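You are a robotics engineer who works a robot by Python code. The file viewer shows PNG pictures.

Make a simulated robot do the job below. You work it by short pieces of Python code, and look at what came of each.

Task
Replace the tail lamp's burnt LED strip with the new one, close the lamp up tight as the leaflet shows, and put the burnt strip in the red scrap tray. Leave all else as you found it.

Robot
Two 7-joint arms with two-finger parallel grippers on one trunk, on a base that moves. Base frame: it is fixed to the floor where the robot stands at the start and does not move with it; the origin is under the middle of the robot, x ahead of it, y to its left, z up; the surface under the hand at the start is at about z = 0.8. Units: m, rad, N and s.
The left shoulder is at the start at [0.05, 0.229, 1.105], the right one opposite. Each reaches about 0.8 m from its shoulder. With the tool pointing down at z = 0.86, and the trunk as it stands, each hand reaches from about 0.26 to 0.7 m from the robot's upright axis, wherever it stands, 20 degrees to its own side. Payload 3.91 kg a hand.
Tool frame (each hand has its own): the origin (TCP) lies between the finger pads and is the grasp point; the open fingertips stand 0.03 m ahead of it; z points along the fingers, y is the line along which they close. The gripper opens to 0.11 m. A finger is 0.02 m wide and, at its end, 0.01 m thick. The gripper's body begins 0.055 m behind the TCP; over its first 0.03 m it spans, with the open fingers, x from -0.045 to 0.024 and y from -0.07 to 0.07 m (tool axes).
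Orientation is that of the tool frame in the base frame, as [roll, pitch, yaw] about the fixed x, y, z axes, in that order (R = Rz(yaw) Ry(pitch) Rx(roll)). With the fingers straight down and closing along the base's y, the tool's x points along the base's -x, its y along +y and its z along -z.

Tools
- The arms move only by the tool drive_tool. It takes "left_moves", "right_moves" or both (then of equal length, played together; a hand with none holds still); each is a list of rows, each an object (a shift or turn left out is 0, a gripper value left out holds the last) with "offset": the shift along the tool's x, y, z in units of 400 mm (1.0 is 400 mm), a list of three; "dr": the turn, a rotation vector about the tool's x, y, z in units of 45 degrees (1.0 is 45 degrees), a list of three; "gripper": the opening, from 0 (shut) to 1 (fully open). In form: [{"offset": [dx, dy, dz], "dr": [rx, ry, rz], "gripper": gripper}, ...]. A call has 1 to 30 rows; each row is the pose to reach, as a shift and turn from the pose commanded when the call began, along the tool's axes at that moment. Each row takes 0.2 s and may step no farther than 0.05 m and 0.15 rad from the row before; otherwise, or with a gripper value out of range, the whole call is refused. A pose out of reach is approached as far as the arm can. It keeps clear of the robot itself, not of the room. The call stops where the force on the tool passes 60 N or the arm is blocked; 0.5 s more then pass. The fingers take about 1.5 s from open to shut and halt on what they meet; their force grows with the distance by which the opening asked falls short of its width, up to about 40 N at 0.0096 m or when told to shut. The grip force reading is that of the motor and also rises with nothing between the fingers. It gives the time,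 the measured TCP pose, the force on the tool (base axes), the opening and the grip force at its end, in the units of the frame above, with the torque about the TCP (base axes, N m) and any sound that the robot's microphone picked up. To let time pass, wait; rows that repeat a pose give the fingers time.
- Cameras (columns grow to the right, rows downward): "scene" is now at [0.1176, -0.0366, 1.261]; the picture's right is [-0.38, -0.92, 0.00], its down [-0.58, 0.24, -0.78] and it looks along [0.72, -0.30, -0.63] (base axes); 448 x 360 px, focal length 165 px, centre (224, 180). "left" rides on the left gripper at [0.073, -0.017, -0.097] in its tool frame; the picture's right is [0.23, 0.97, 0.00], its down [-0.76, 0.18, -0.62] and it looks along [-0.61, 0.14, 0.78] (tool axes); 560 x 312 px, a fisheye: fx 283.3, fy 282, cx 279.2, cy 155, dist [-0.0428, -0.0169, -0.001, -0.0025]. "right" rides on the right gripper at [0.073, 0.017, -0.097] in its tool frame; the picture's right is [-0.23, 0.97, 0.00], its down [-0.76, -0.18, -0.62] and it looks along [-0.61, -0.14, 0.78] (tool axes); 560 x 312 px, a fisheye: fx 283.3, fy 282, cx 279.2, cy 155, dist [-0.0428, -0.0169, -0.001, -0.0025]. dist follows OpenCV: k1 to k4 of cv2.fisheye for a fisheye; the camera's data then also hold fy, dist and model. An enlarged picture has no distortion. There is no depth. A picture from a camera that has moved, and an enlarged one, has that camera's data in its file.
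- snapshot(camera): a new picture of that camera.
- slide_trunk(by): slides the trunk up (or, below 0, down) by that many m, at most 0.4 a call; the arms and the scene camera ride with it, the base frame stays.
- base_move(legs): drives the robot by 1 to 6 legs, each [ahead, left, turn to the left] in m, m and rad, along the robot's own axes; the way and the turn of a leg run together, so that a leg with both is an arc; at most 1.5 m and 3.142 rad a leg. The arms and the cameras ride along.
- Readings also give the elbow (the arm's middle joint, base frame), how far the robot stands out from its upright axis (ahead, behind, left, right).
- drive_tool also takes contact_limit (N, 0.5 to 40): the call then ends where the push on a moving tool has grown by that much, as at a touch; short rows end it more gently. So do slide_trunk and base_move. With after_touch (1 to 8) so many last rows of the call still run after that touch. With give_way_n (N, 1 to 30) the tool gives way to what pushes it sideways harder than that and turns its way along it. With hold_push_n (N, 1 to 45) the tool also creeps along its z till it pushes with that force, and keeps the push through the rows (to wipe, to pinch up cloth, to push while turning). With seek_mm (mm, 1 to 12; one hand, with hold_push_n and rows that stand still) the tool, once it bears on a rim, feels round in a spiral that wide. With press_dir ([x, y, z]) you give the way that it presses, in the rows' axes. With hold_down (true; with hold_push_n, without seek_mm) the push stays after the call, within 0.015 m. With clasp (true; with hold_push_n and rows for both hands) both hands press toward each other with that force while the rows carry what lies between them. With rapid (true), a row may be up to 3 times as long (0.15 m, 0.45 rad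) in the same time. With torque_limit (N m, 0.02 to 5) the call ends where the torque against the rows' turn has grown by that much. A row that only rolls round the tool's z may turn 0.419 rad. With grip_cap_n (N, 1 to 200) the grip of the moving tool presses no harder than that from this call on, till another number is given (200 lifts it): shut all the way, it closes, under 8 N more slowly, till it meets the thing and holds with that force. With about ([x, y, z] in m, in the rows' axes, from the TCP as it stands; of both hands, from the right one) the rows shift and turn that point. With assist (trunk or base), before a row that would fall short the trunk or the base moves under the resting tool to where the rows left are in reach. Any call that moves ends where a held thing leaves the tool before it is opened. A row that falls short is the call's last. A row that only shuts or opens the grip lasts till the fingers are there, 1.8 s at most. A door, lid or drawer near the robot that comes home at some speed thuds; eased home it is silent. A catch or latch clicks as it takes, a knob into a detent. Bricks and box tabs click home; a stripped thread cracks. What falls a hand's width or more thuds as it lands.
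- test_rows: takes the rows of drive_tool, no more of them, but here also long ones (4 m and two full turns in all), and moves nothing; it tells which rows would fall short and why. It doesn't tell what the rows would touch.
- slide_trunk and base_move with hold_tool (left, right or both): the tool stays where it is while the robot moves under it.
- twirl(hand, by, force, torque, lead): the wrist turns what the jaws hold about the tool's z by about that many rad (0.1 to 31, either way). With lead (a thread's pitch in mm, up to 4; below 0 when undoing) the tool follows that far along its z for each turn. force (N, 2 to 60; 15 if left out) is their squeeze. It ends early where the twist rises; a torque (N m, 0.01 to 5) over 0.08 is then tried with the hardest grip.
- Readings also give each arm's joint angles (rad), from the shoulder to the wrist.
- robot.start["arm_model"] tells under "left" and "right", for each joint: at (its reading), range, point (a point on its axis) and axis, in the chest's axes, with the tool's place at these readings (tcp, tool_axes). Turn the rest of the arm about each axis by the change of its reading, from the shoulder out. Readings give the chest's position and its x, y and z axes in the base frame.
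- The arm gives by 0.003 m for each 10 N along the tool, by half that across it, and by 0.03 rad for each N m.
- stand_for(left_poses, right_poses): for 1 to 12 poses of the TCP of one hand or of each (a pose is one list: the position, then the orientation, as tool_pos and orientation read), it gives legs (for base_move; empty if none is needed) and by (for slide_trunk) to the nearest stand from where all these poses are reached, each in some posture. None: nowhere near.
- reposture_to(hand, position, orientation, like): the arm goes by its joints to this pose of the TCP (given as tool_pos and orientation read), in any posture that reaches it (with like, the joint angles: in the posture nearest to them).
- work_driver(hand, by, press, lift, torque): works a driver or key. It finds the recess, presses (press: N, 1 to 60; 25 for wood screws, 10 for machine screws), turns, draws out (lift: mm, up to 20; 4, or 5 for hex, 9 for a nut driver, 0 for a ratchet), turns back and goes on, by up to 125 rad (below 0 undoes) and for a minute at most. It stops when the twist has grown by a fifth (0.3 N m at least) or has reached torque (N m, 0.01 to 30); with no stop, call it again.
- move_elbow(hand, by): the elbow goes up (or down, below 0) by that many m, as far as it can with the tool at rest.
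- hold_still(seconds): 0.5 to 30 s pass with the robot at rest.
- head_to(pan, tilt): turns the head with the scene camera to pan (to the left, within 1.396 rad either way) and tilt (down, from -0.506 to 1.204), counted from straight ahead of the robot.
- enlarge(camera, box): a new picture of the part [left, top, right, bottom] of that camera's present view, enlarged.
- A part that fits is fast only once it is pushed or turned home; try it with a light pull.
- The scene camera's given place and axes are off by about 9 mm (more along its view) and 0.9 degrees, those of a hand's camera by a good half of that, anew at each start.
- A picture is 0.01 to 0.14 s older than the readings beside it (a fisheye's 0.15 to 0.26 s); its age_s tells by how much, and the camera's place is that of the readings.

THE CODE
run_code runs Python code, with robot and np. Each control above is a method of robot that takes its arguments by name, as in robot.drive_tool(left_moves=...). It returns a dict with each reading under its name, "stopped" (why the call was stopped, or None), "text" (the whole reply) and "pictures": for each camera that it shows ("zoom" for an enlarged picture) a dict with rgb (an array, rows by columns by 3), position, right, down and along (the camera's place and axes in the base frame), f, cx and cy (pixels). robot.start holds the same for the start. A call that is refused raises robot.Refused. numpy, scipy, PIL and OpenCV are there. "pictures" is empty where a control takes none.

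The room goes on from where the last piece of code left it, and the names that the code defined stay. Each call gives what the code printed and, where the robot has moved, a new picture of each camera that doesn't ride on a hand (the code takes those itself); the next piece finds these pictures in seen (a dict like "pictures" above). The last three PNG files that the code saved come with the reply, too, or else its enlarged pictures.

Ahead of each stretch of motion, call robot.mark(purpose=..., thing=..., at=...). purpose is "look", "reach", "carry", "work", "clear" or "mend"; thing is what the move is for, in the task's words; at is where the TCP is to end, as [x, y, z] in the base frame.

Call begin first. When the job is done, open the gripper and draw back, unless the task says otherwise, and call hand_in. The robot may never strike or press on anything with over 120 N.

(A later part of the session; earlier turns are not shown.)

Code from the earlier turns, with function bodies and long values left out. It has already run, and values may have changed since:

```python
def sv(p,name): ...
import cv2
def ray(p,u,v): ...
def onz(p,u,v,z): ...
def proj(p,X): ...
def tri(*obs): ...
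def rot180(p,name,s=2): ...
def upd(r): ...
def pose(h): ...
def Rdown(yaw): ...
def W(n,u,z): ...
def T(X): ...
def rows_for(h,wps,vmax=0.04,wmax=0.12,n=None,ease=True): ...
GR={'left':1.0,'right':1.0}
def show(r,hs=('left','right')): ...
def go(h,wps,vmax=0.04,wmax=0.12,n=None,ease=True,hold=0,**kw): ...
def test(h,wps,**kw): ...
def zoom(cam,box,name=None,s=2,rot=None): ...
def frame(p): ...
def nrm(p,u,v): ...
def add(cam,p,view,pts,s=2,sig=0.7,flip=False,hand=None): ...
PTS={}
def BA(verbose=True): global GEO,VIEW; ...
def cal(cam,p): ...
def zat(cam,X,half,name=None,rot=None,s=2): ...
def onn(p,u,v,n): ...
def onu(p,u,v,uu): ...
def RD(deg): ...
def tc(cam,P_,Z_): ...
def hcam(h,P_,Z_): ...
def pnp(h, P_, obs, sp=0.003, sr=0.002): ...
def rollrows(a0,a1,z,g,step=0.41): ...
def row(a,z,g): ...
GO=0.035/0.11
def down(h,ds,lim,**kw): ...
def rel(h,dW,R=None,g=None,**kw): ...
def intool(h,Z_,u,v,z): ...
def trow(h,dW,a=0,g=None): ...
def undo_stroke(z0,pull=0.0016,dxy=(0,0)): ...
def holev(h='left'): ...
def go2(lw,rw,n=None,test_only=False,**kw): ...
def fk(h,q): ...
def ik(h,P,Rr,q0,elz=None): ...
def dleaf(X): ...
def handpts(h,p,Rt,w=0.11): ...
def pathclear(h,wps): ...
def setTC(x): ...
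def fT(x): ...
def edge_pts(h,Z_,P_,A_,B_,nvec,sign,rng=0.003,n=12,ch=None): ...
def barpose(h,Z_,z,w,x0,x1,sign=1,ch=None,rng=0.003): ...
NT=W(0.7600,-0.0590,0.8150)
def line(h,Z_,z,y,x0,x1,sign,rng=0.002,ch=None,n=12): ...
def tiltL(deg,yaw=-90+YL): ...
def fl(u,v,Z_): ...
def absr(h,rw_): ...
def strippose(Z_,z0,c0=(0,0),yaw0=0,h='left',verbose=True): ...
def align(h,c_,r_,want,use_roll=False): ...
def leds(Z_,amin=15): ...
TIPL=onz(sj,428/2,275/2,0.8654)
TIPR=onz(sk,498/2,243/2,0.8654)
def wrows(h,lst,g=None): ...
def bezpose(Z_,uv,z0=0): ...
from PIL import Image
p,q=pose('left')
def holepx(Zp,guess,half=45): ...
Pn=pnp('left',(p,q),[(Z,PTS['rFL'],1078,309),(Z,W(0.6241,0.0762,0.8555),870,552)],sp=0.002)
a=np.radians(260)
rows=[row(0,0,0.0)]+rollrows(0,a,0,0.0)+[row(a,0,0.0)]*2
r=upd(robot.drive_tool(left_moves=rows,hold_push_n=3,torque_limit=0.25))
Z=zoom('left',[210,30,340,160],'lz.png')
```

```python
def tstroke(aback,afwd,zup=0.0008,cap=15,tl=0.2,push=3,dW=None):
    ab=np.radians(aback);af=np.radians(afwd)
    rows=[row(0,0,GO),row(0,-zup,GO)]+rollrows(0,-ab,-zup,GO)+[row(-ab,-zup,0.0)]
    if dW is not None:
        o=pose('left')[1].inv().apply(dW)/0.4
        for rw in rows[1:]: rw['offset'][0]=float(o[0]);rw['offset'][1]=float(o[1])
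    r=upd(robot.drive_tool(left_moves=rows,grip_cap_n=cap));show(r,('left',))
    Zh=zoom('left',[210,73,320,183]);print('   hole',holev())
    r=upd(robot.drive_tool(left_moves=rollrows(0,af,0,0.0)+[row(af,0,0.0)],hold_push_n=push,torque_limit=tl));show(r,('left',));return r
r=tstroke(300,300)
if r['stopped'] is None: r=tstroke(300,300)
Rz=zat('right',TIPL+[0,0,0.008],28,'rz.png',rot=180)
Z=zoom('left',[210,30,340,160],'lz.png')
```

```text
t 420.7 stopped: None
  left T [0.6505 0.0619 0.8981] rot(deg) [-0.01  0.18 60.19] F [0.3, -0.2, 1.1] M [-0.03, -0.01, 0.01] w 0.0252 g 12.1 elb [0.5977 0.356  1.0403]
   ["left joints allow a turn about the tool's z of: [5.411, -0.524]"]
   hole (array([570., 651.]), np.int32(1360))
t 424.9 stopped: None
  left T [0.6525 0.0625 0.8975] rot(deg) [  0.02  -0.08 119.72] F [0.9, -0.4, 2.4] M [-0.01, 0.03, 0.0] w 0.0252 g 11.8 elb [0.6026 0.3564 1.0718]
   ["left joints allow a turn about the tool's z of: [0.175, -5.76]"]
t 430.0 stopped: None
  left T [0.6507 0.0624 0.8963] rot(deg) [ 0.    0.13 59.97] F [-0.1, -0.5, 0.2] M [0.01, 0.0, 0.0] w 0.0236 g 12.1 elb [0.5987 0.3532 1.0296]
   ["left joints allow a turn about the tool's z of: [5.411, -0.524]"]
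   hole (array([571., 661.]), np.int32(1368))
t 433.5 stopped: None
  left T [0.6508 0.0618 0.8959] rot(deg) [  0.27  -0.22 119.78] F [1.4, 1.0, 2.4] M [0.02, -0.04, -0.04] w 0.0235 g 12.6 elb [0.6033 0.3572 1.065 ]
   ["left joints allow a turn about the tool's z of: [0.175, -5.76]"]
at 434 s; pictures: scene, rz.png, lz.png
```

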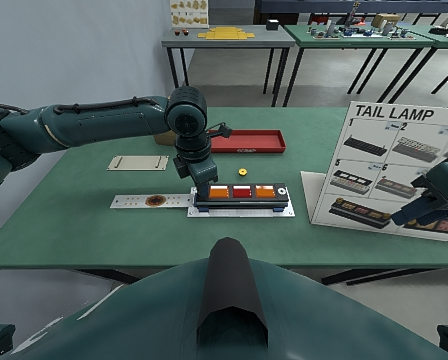

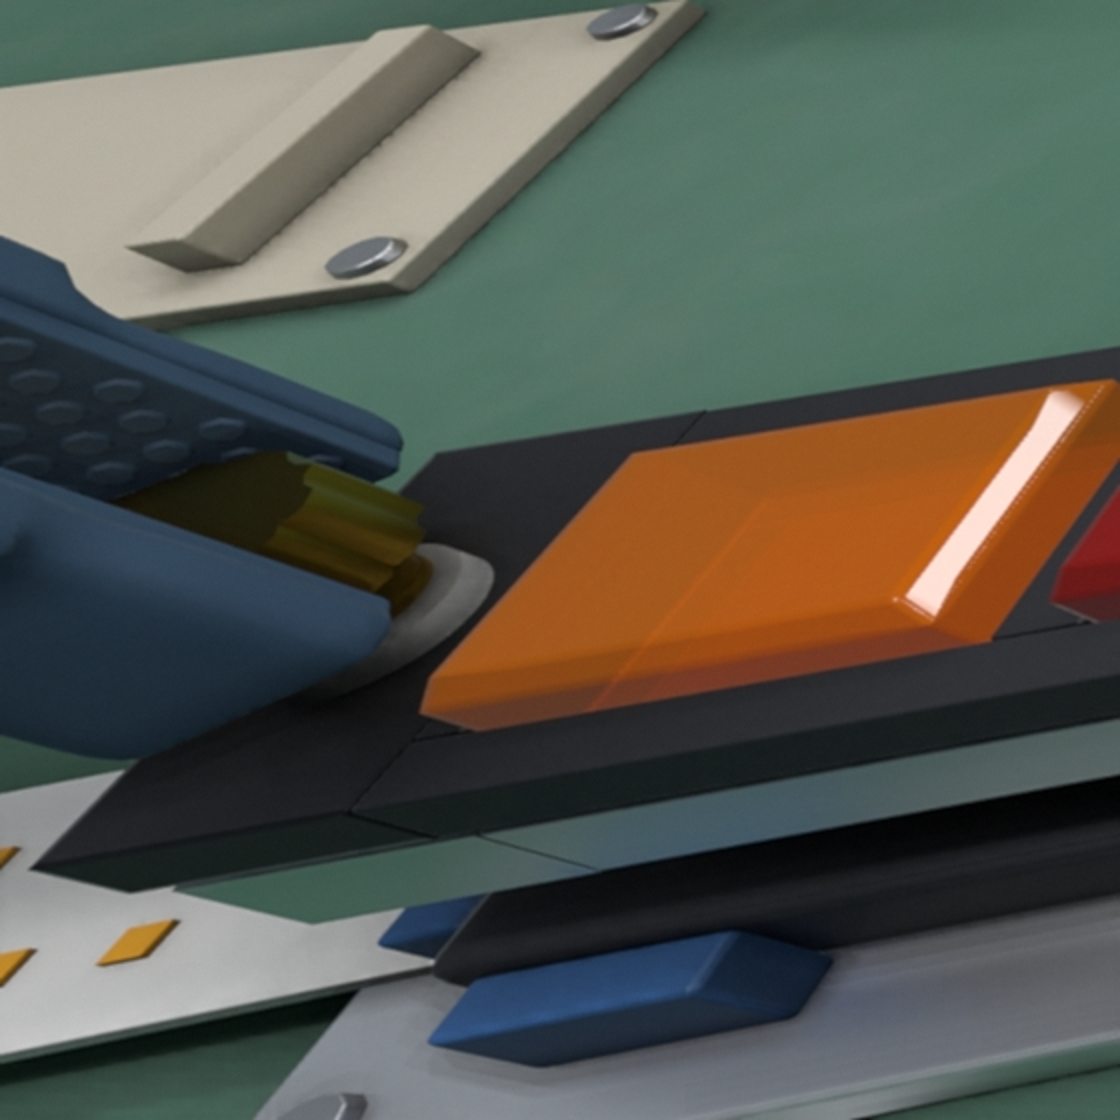

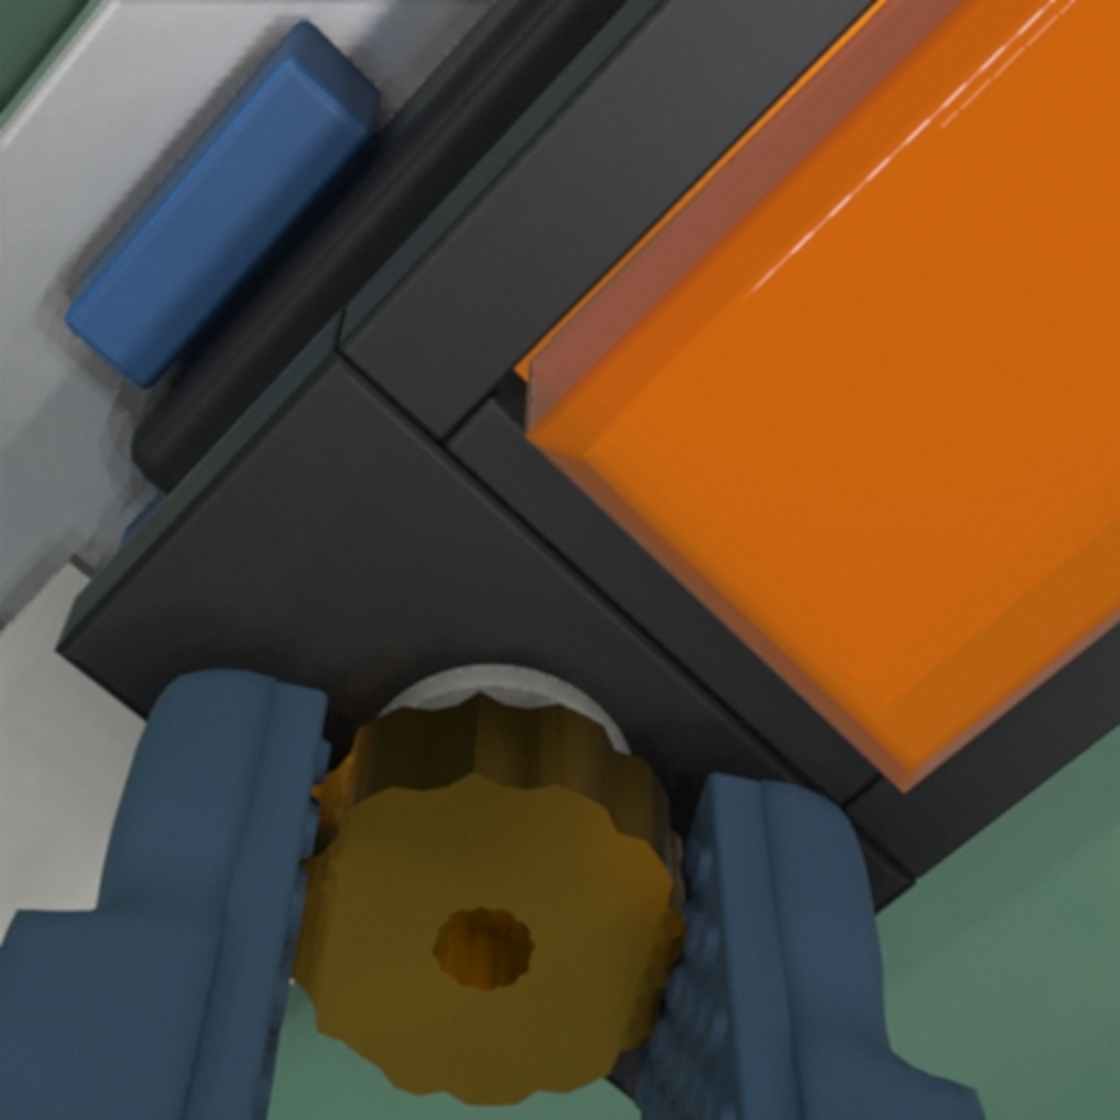

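```python
from PIL import ImageDraw
Rz=zat('right',TIPL+[0,0,-0.004],14)
C=cal('right',Rz)
im=Image.fromarray(np.asarray(Rz['rgb']).astype(np.uint8)).resize((1120,1120),Image.BICUBIC)
im.rotate(180).save('rz.png')
Rw=zat('right',TIPL+[0,0,0.008],28)
Cw=cal('right',Rw)
def P2(C,X): 
    u,v=proj(C,X);return np.round([1120-2*u,1120-2*v],1)
print('corner FL pred',P2(Cw,W(0.6241,0.0762,0.8555)),'BL',P2(Cw,W(0.6795,0.0768,0.8555)))
print('tip pred',P2(Cw,TIPL))
for g in (0,0.001,0.002,0.003):
    ring=[P2(Cw,TIPL*[1,1,0]+[0.01*np.cos(t),0.01*np.sin(t),0.8555+g]) for t in np.linspace(0,2*np.pi,200)]
    ring=np.array(ring);i=np.argmax(ring[:,0]);print(g,'bottom ring rightmost',ring[i],'lowest',ring[np.argmax(ring[:,1])])
Image.fromarray(np.asarray(Rw['rgb']).astype(np.uint8)).resize((1120,1120),Image.BICUBIC).rotate(180).save('rw.png')
zoom('right',[420,90,560,220],'rall.png',rot=180)
```

```text
corner FL pred [ 29.  860.8] BL [429.1 448.4]
tip pred [264.1 581.2]
0 bottom ring rightmost [496.3 566.5] lowest [285.  695.9]
0.001 bottom ring rightmost [485.9 562.7] lowest [270.7 692.3]
0.002 bottom ring rightmost [475.3 558.9] lowest [261.5 688.8]
0.003 bottom ring rightmost [464.7 555. ] lowest [249.7 685.2]
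at 434 s; pictures: rz.png, rw.png, rall.png
```

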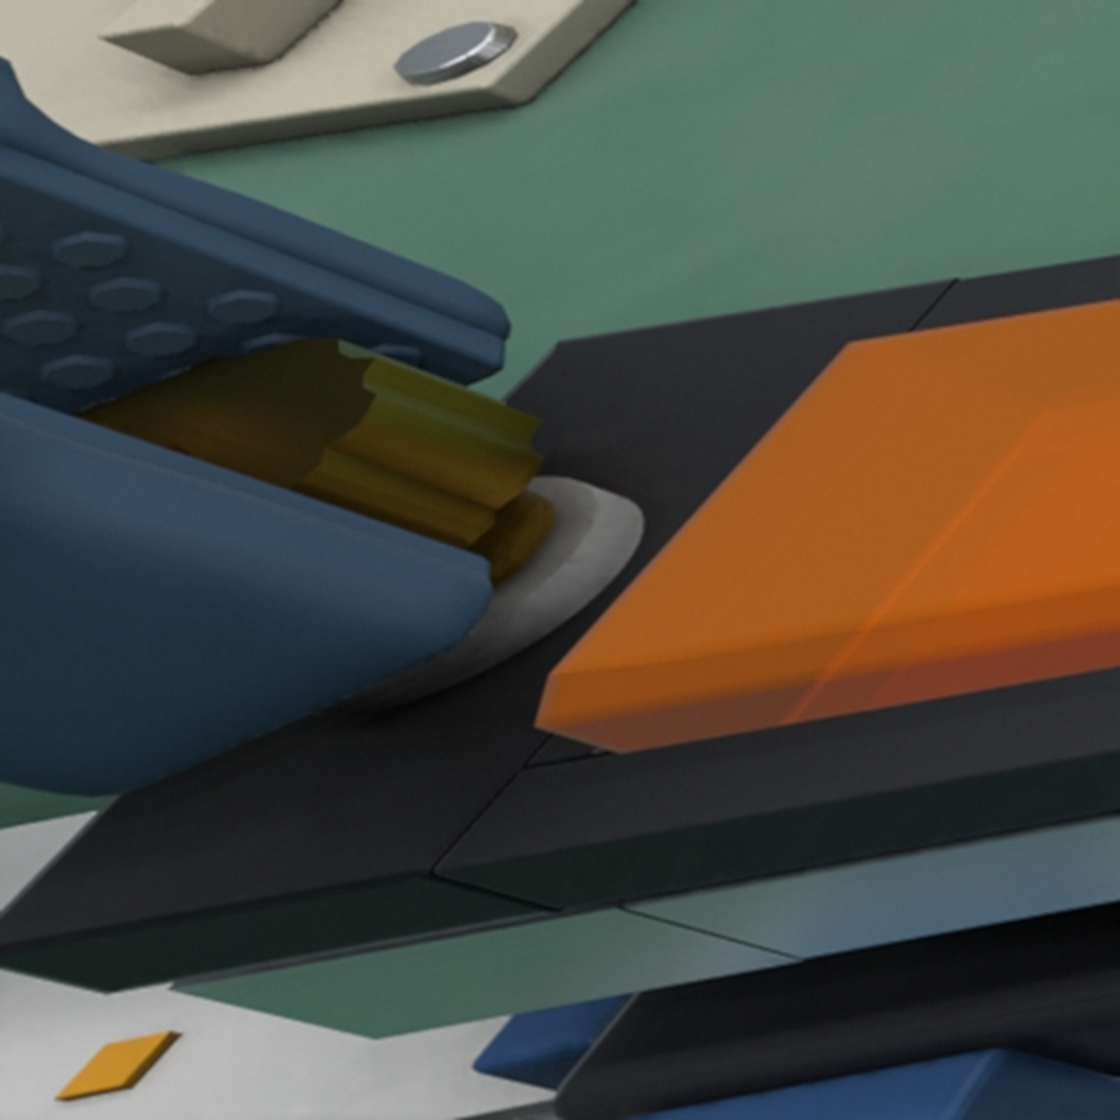

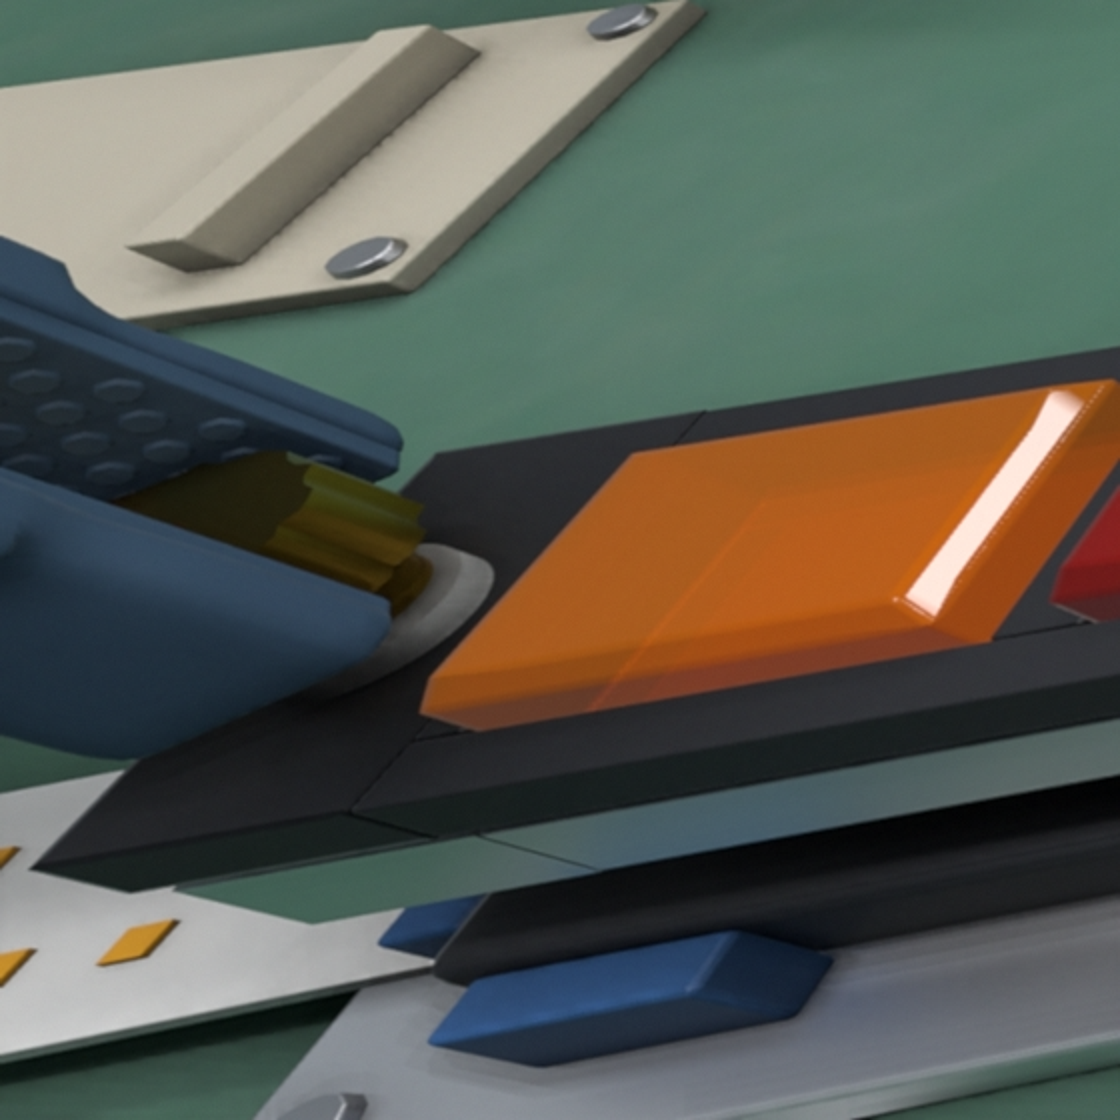

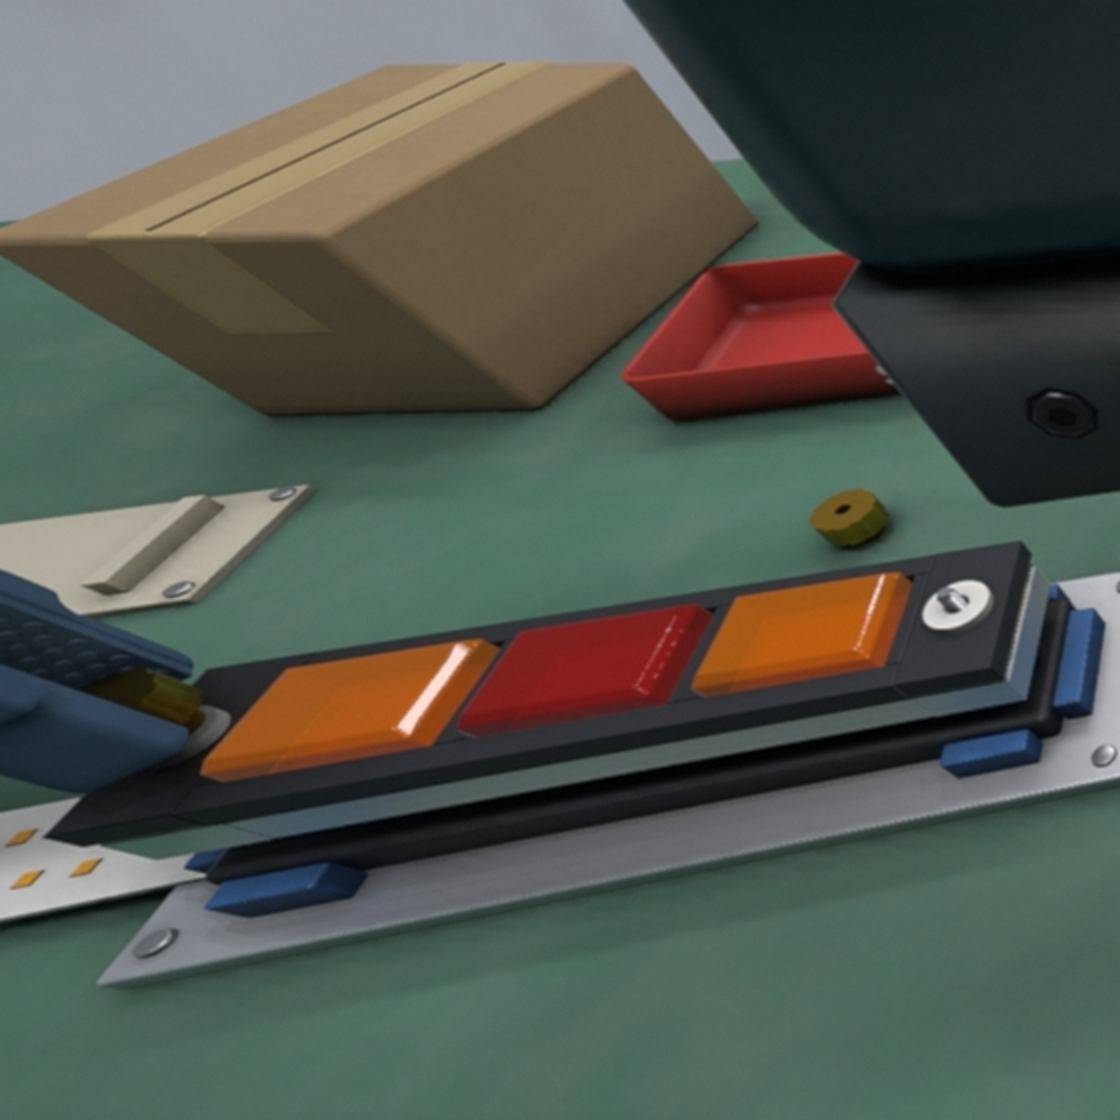

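```python
p,q=pose('left')
robot.mark(purpose='clear',thing='left thumb nut',at=list(map(float,p+[0,0,0.02])))
r=upd(robot.drive_tool(left_moves=[row(0,0,GO),row(0,-0.008,GO),row(-0.1,-0.02,GO)]));GR['left']=GO;show(r,('left',))
print('NT',T(NT))
tgt=W(0.7600,-0.0590,0.857)
wps=[(W(0.69,0.025,0.925),RD(-190),None),(W(0.745,-0.04,0.905),RD(-135),None),(W(0.76,-0.059,0.875),RD(-113),None),(tgt,RD(-110),None)]
print(test('left',wps))
```

```text
t 434.8 stopped: None
  left T [0.6503 0.0625 0.9144] rot(deg) [  0.24  -0.26 125.74] F [-1.4, 0.2, 0.4] M [0.0, -0.02, -0.03] w 0.0344 g 0.0 elb [0.6057 0.3561 1.0741]
   ["left joints allow a turn about the tool's z of: [0.349, -5.585]"]
NT [ 0.76  -0.059  0.815]
every row is in reach
{'stopped': None, 'text': 'every row is in reach', 'every row is in reach': '', 'pictures': {}}
at 435 s; pictures: scene
```

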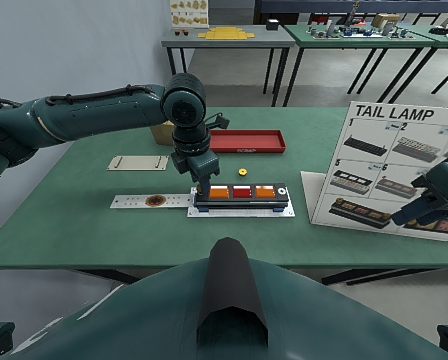

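```python
robot.mark(purpose='reach',thing='second thumb nut',at=list(map(float,W(0.76,-0.059,0.8357))))
r=go('left',wps,wmax=0.125)
Z=zoom('left',[210,50,340,180],'lz.png')
zoom('right',[420,90,560,220],'rall.png',rot=180)
```

```text
t 439.4 stopped: None
  left T [ 0.762  -0.0589  0.8575] rot(deg) [  -0.14    0.2  -110.1 ] F [0.1, 0.6, -0.5] M [0.01, 0.01, 0.0] w 0.0344 g 0.0 elb [0.6276 0.2072 1.045 ]
   ["left joints allow a turn about the tool's z of: [2.269, -3.84]"]
at 439 s; pictures: scene, lz.png, rall.png
```

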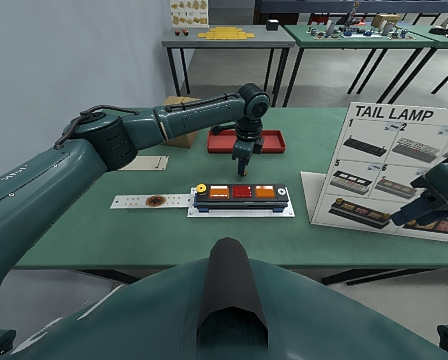

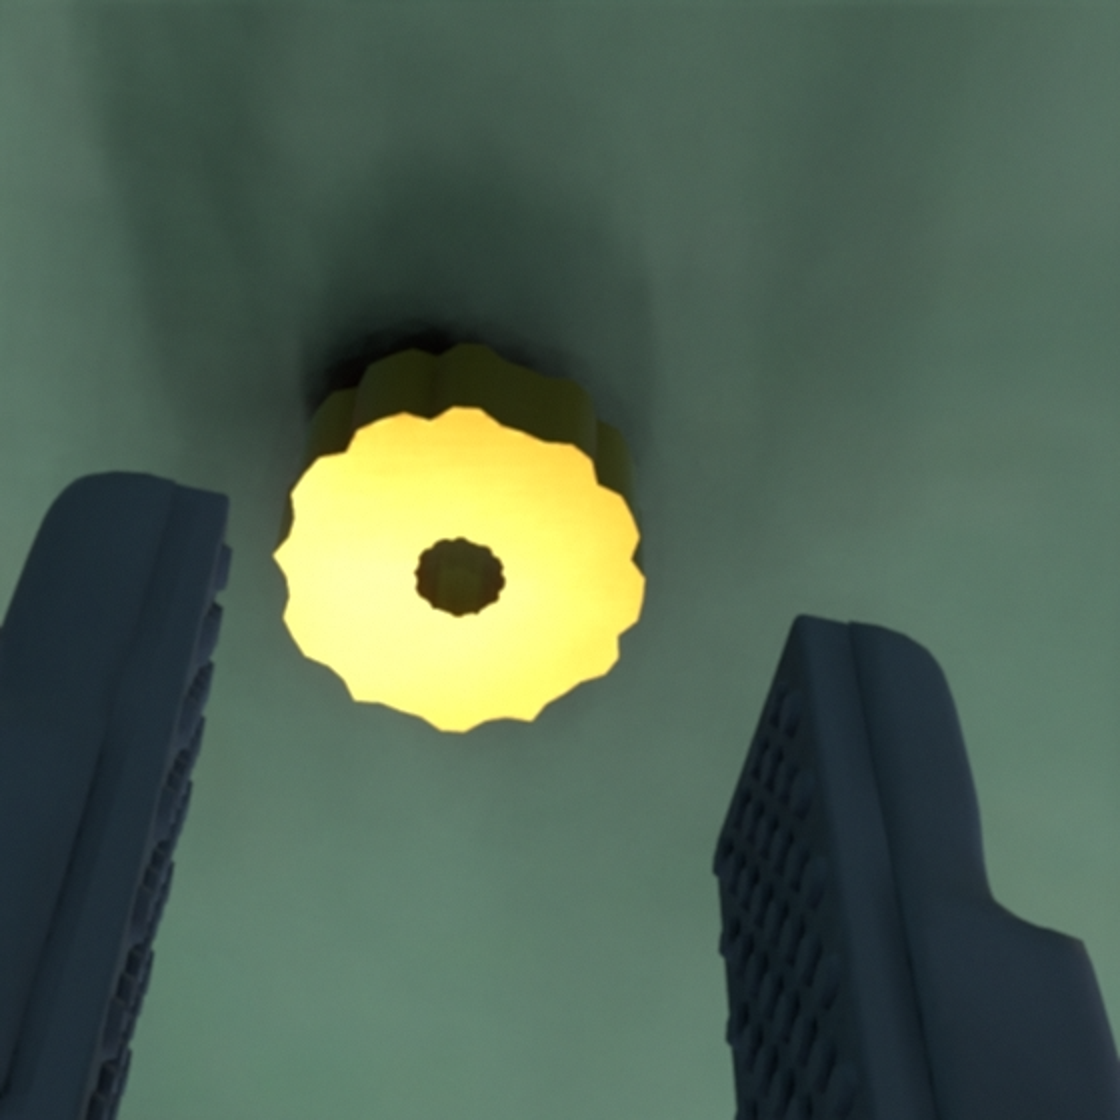

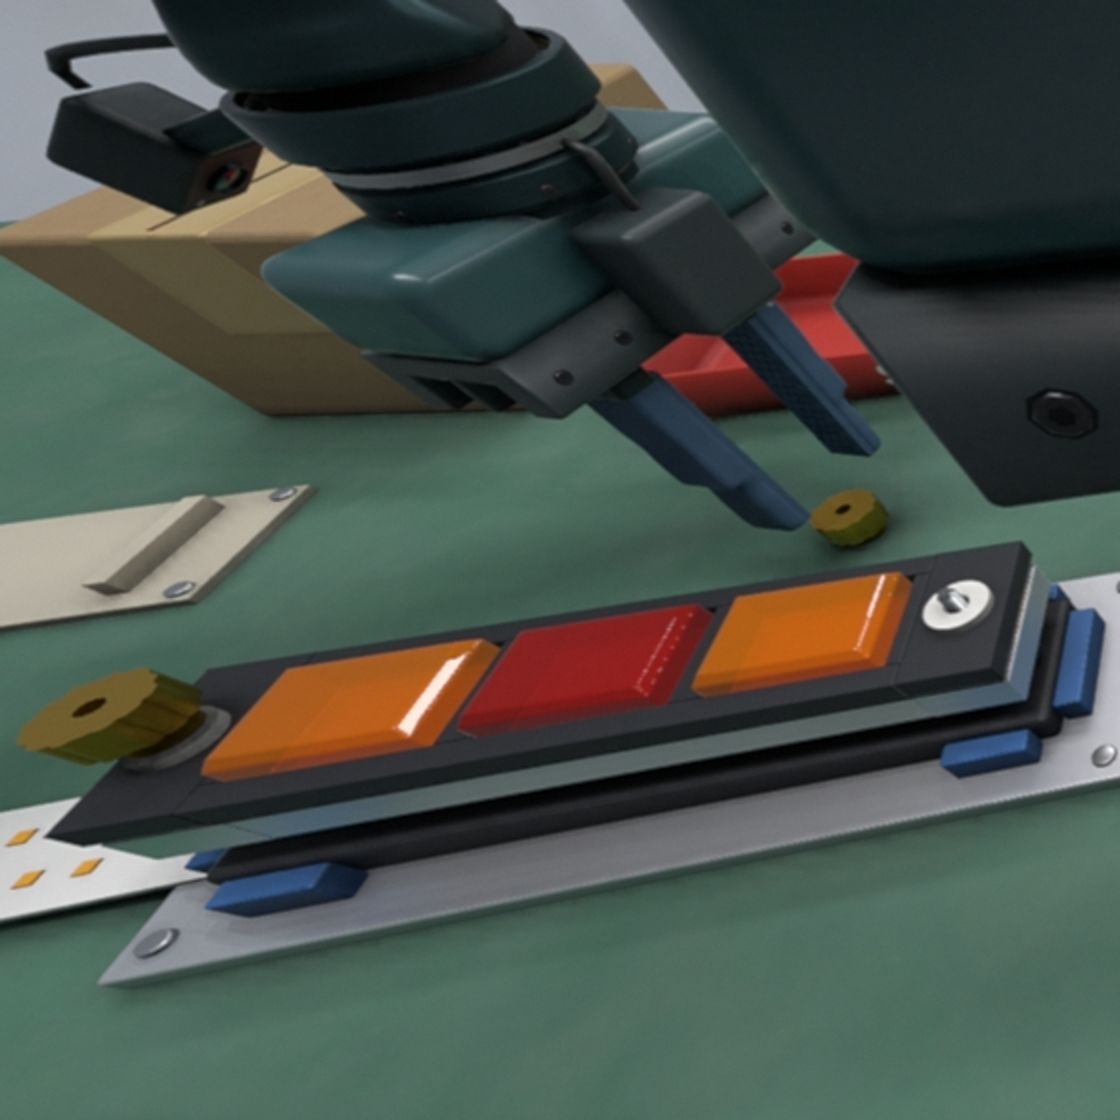

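```python
p,q=pose('left')
c=intool('left',Z,460,576,p[2]-0.815);print(c,T(p+q.apply(c)))
d=c-np.array([-0.0002,0,0.0207])
rows=[{'offset':[d[0]/0.4,d[1]/0.4,f*d[2]/0.4],'gripper':GO} for f in (0.25,0.6,0.88,1.0)]
r=upd(robot.drive_tool(left_moves=rows));show(r,('left',));print(holev())
Z=zoom('left',[210,73,320,183],'lz.png')
```

```text
[ 0.0001 -0.0023  0.0425] [ 0.7597 -0.0579  0.815 ]
t 440.5 stopped: None
  left T [ 0.7582 -0.0584  0.8371] rot(deg) [  -0.23    0.25 -110.21] F [-0.1, 0.1, -0.2] M [-0.03, -0.02, 0.02] w 0.0344 g 0.1 elb [0.6234 0.2098 1.0319]
   ["left joints allow a turn about the tool's z of: [2.269, -3.84]"]
(array([589., 657.]), np.int32(2329))
at 441 s; pictures: scene, lz.png
```

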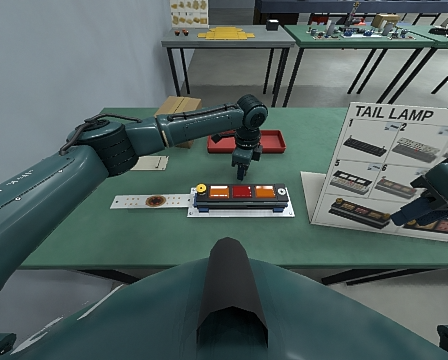

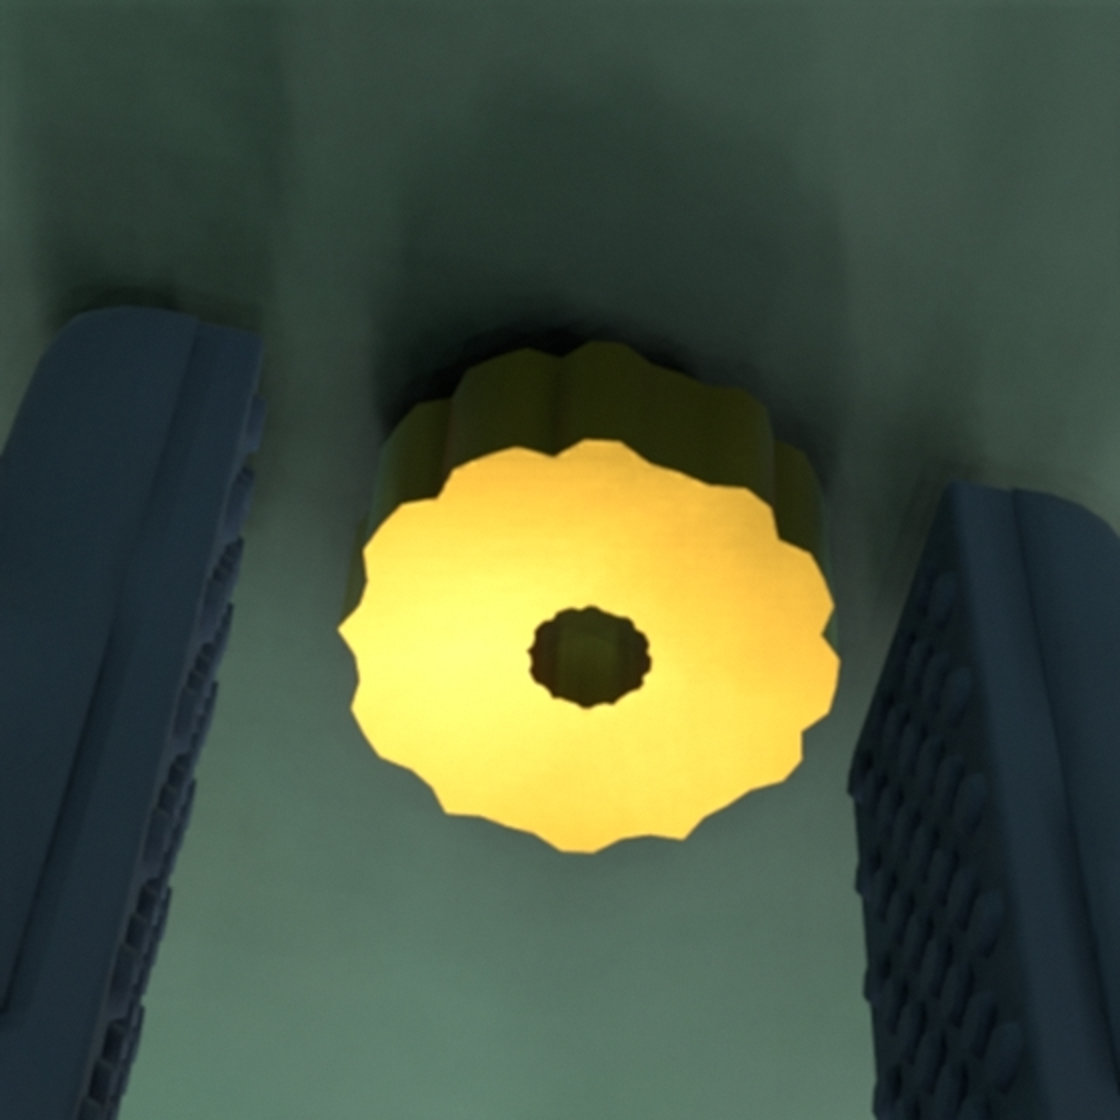

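```python
c=intool('left',Z,589,657,0.0214);print(c)
d=c-np.array([-0.0002,0,0.0207]);o=list(map(float,d/0.4))
r=upd(robot.drive_tool(left_moves=[{'offset':o,'gripper':GO},{'offset':o,'gripper':0.0}],grip_cap_n=15));GR['left']=0.0;show(r,('left',));print(holev())
Z=zoom('left',[210,73,320,183],'lz.png')
```

```text
[0.     0.001  0.0214]
t 442.0 stopped: None
  left T [ 0.7586 -0.0586  0.8356] rot(deg) [   0.08   -0.23 -110.39] F [-0.1, -0.2, -0.4] M [0.0, 0.02, -0.02] w 0.0246 g 11.6 elb [0.6234 0.2098 1.0319]
   ["left joints allow a turn about the tool's z of: [2.269, -3.84]"]
(array([563., 688.]), np.int32(2353))
at 442 s; pictures: scene, lz.png
```

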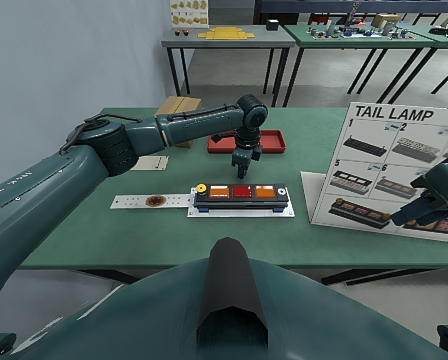

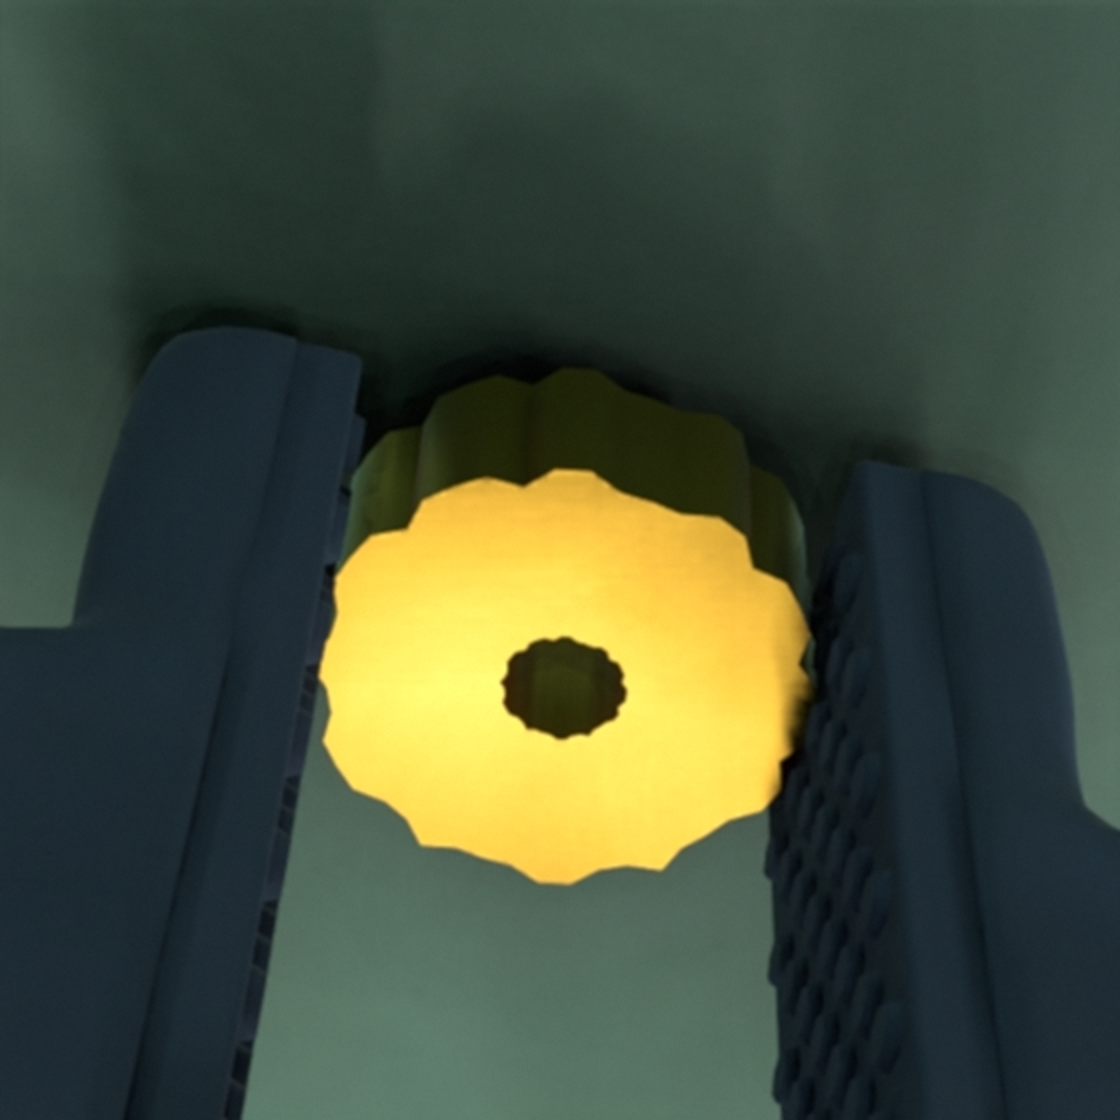

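```python
tgt=W(0.6515,-0.1532,0.932)
wps=[(W(0.757,-0.061,0.865),RD(-95),None),(W(0.725,-0.095,0.912),RD(-45),None),(W(0.675,-0.138,0.932),RD(0),None),(tgt,RD(20),None)]
print(pathclear('left',wps));t_=test('left',wps)
if 'every row is in reach' in t_['text']:
    robot.mark(purpose='carry',thing='second thumb nut',at=list(map(float,W(0.6528,-0.153,0.899))))
    r=go('left',wps,wmax=0.125)
    print(holev())
    Z=zoom('left',[210,30,340,160],'lz.png')
    Sz=zat('scene',TIPR+[0,0,0.01],18,'sz.png')
```

```text
0.039
every row is in reach
t 446.9 stopped: None
  left T [ 0.6543 -0.1532  0.9329] rot(deg) [ 0.03  0.11 20.32] F [-0.6, -0.1, 1.2] M [-0.07, 0.03, -0.01] w 0.0246 g 12.2 elb [0.6225 0.1418 1.0773]
   ["left joints allow a turn about the tool's z of: [4.887, -1.222]"]
(array([564., 688.]), np.int32(2350))
at 447 s; pictures: scene, lz.png, sz.png
```

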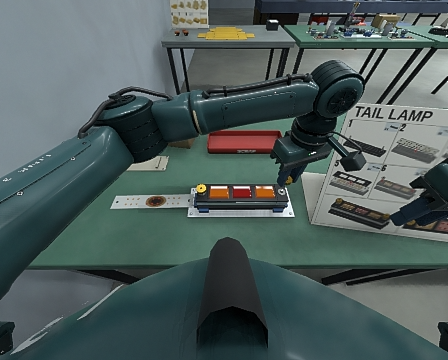

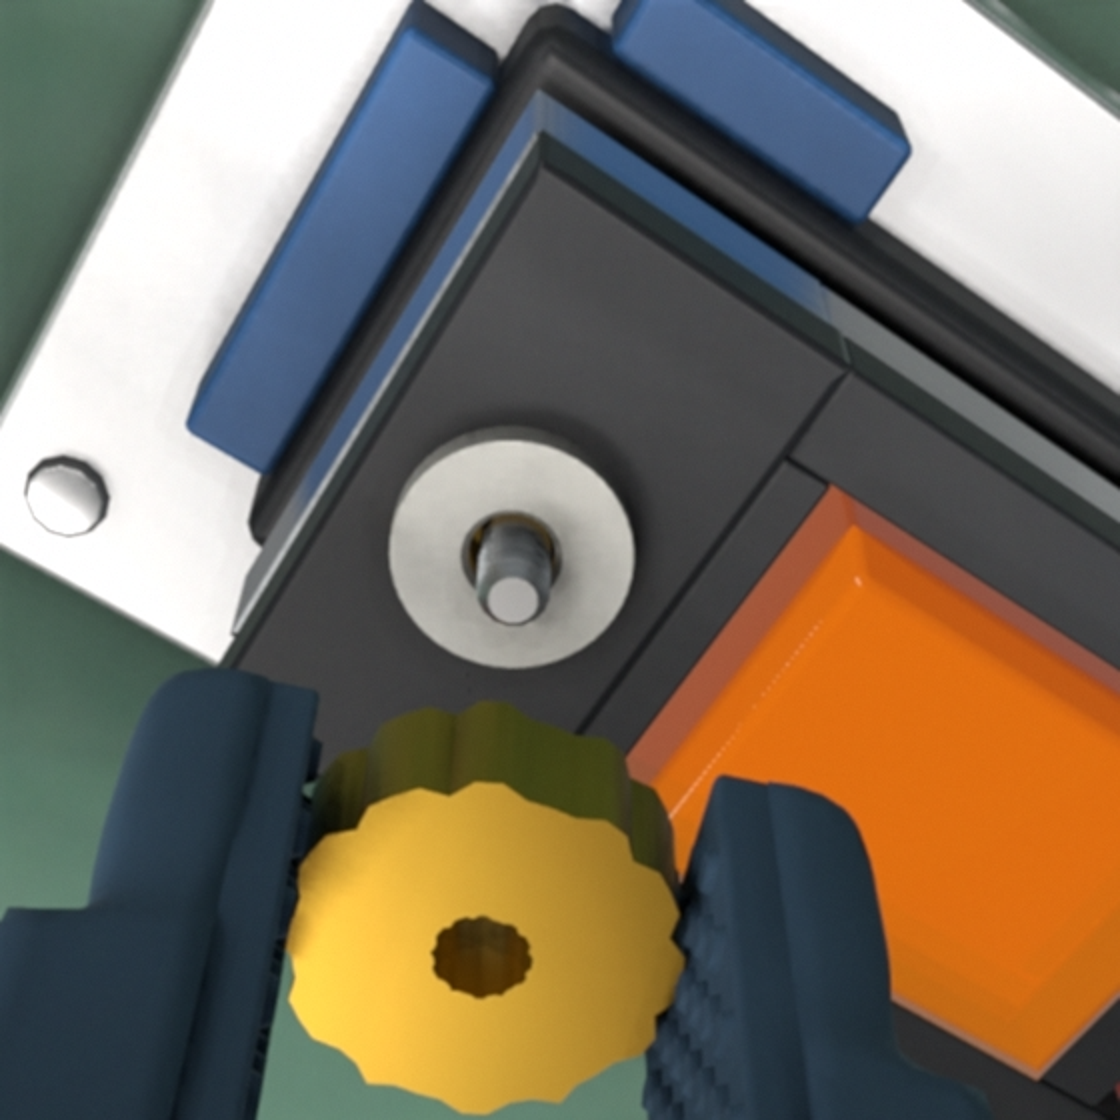

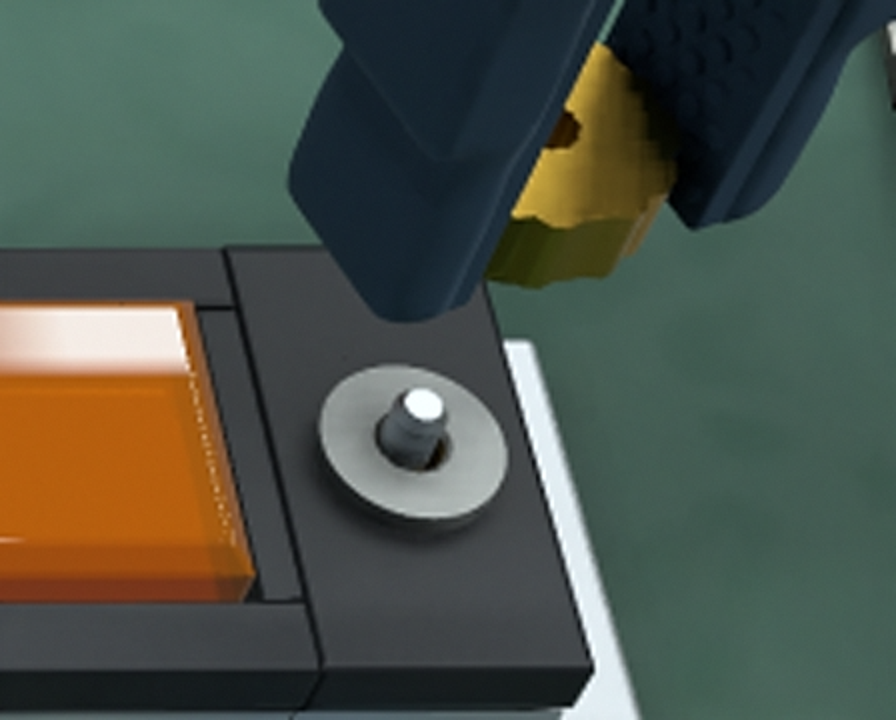

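```python
p,q=pose('left')
Pn=pnp('left',(p,q),[(Z,PTS['rBR'],66,496),(Z,TIPR,513,600)]);print(T(Pn[0]))
for dz in(-0.001,0,0.001): print(intool('left',Z,513,600,p[2]-0.8654+dz))
for z in (0.0197,0.0207): print('nut',intool('left',Z,481,957,z))
print('scene tip',T(onz(cal('scene',Sz),423/2,405/2,0.8654)))
Rz=zat('right',TIPR+[0,0,0.02],30,'rz.png',rot=180)
ZB0=Z;PB0=(p,q)
```

```text
pnp d(T) [-0.0009 -0.0004  0.0005] rot [-0.0002 -0.0003  0.0001] res [-0.2  0.2  0.1 -0.2]
[ 0.6534 -0.1536  0.9334]
[0.0009 0.0005 0.0665]
[0.0004 0.0006 0.0675]
[-0.0001  0.0007  0.0685]
nut [-0.001  -0.0001  0.0197]
nut [-0.0017  0.      0.0207]
scene tip [ 0.6527 -0.1528  0.8654]
at 447 s; pictures: rz.png
```

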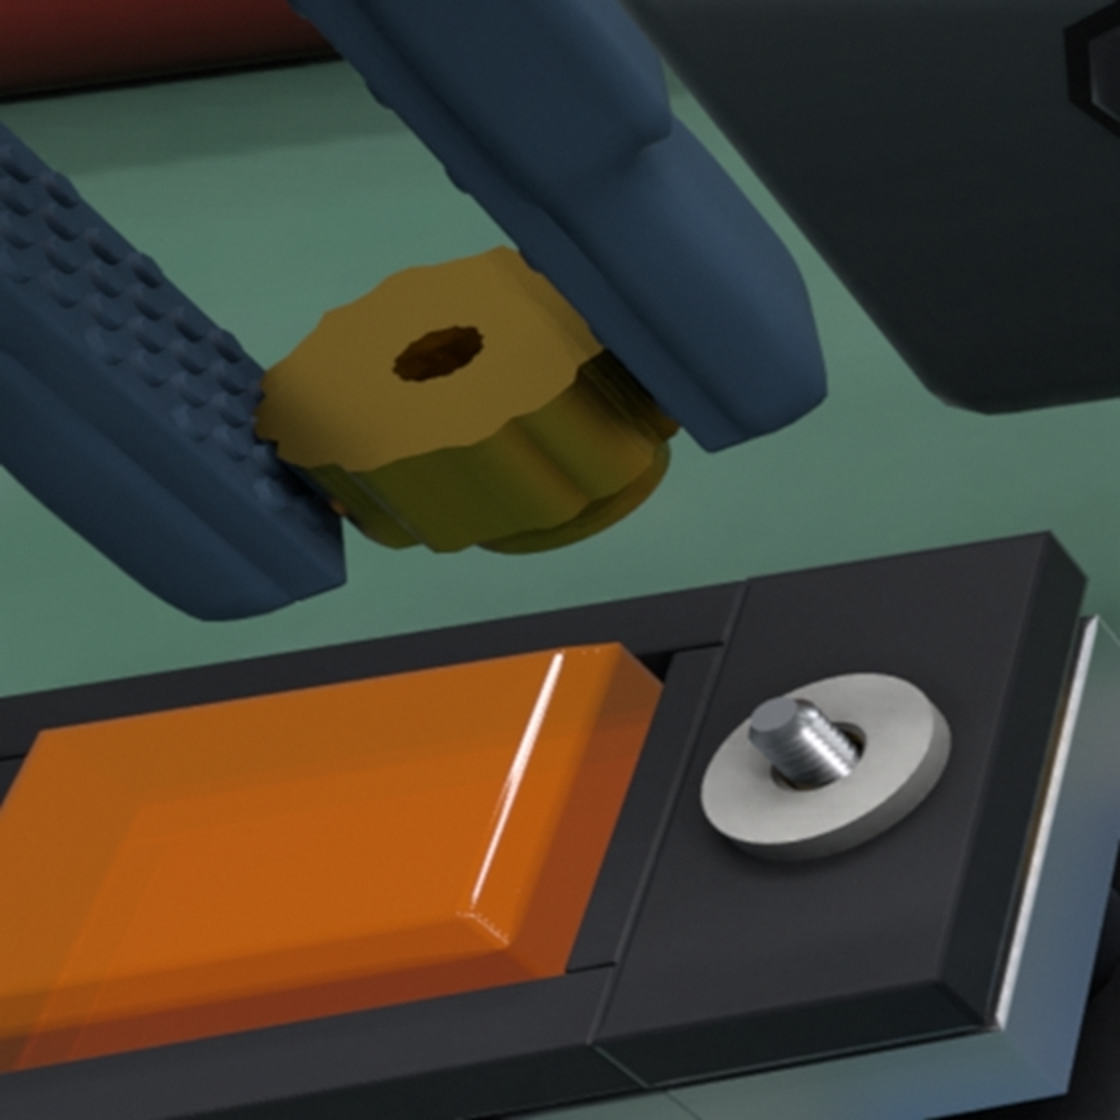

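```python
cnB=np.array([-0.0014,0,0.0203]);ct=np.array([0.0002,0.0006,0.068])
d=ct-cnB;d[2]=0.068-0.0203-0.016-0.003
print(d)
rows=[{'offset':[d[0]/0.4*min(1,2*f),d[1]/0.4*min(1,2*f),f*d[2]/0.4]} for f in (0.15,0.42,0.7,0.9,1.0)]
r=upd(robot.drive_tool(left_moves=rows));show(r,('left',))
Z=zoom('left',[210,30,340,160],'lz.png')
Rz=zat('right',TIPR+[0,0,0.02],30,'rz.png',rot=180)
```

```text
[0.0016 0.0006 0.0287]
t 448.4 stopped: None
  left T [ 0.6504 -0.1552  0.9044] rot(deg) [ 0.03  0.11 20.2 ] F [-1.1, -1.0, -1.3] M [0.02, 0.0, 0.0] w 0.0246 g 11.9 elb [0.6202 0.1438 1.0585]
   ["left joints allow a turn about the tool's z of: [4.887, -1.222]"]
at 448 s; pictures: scene, lz.png, rz.png
```

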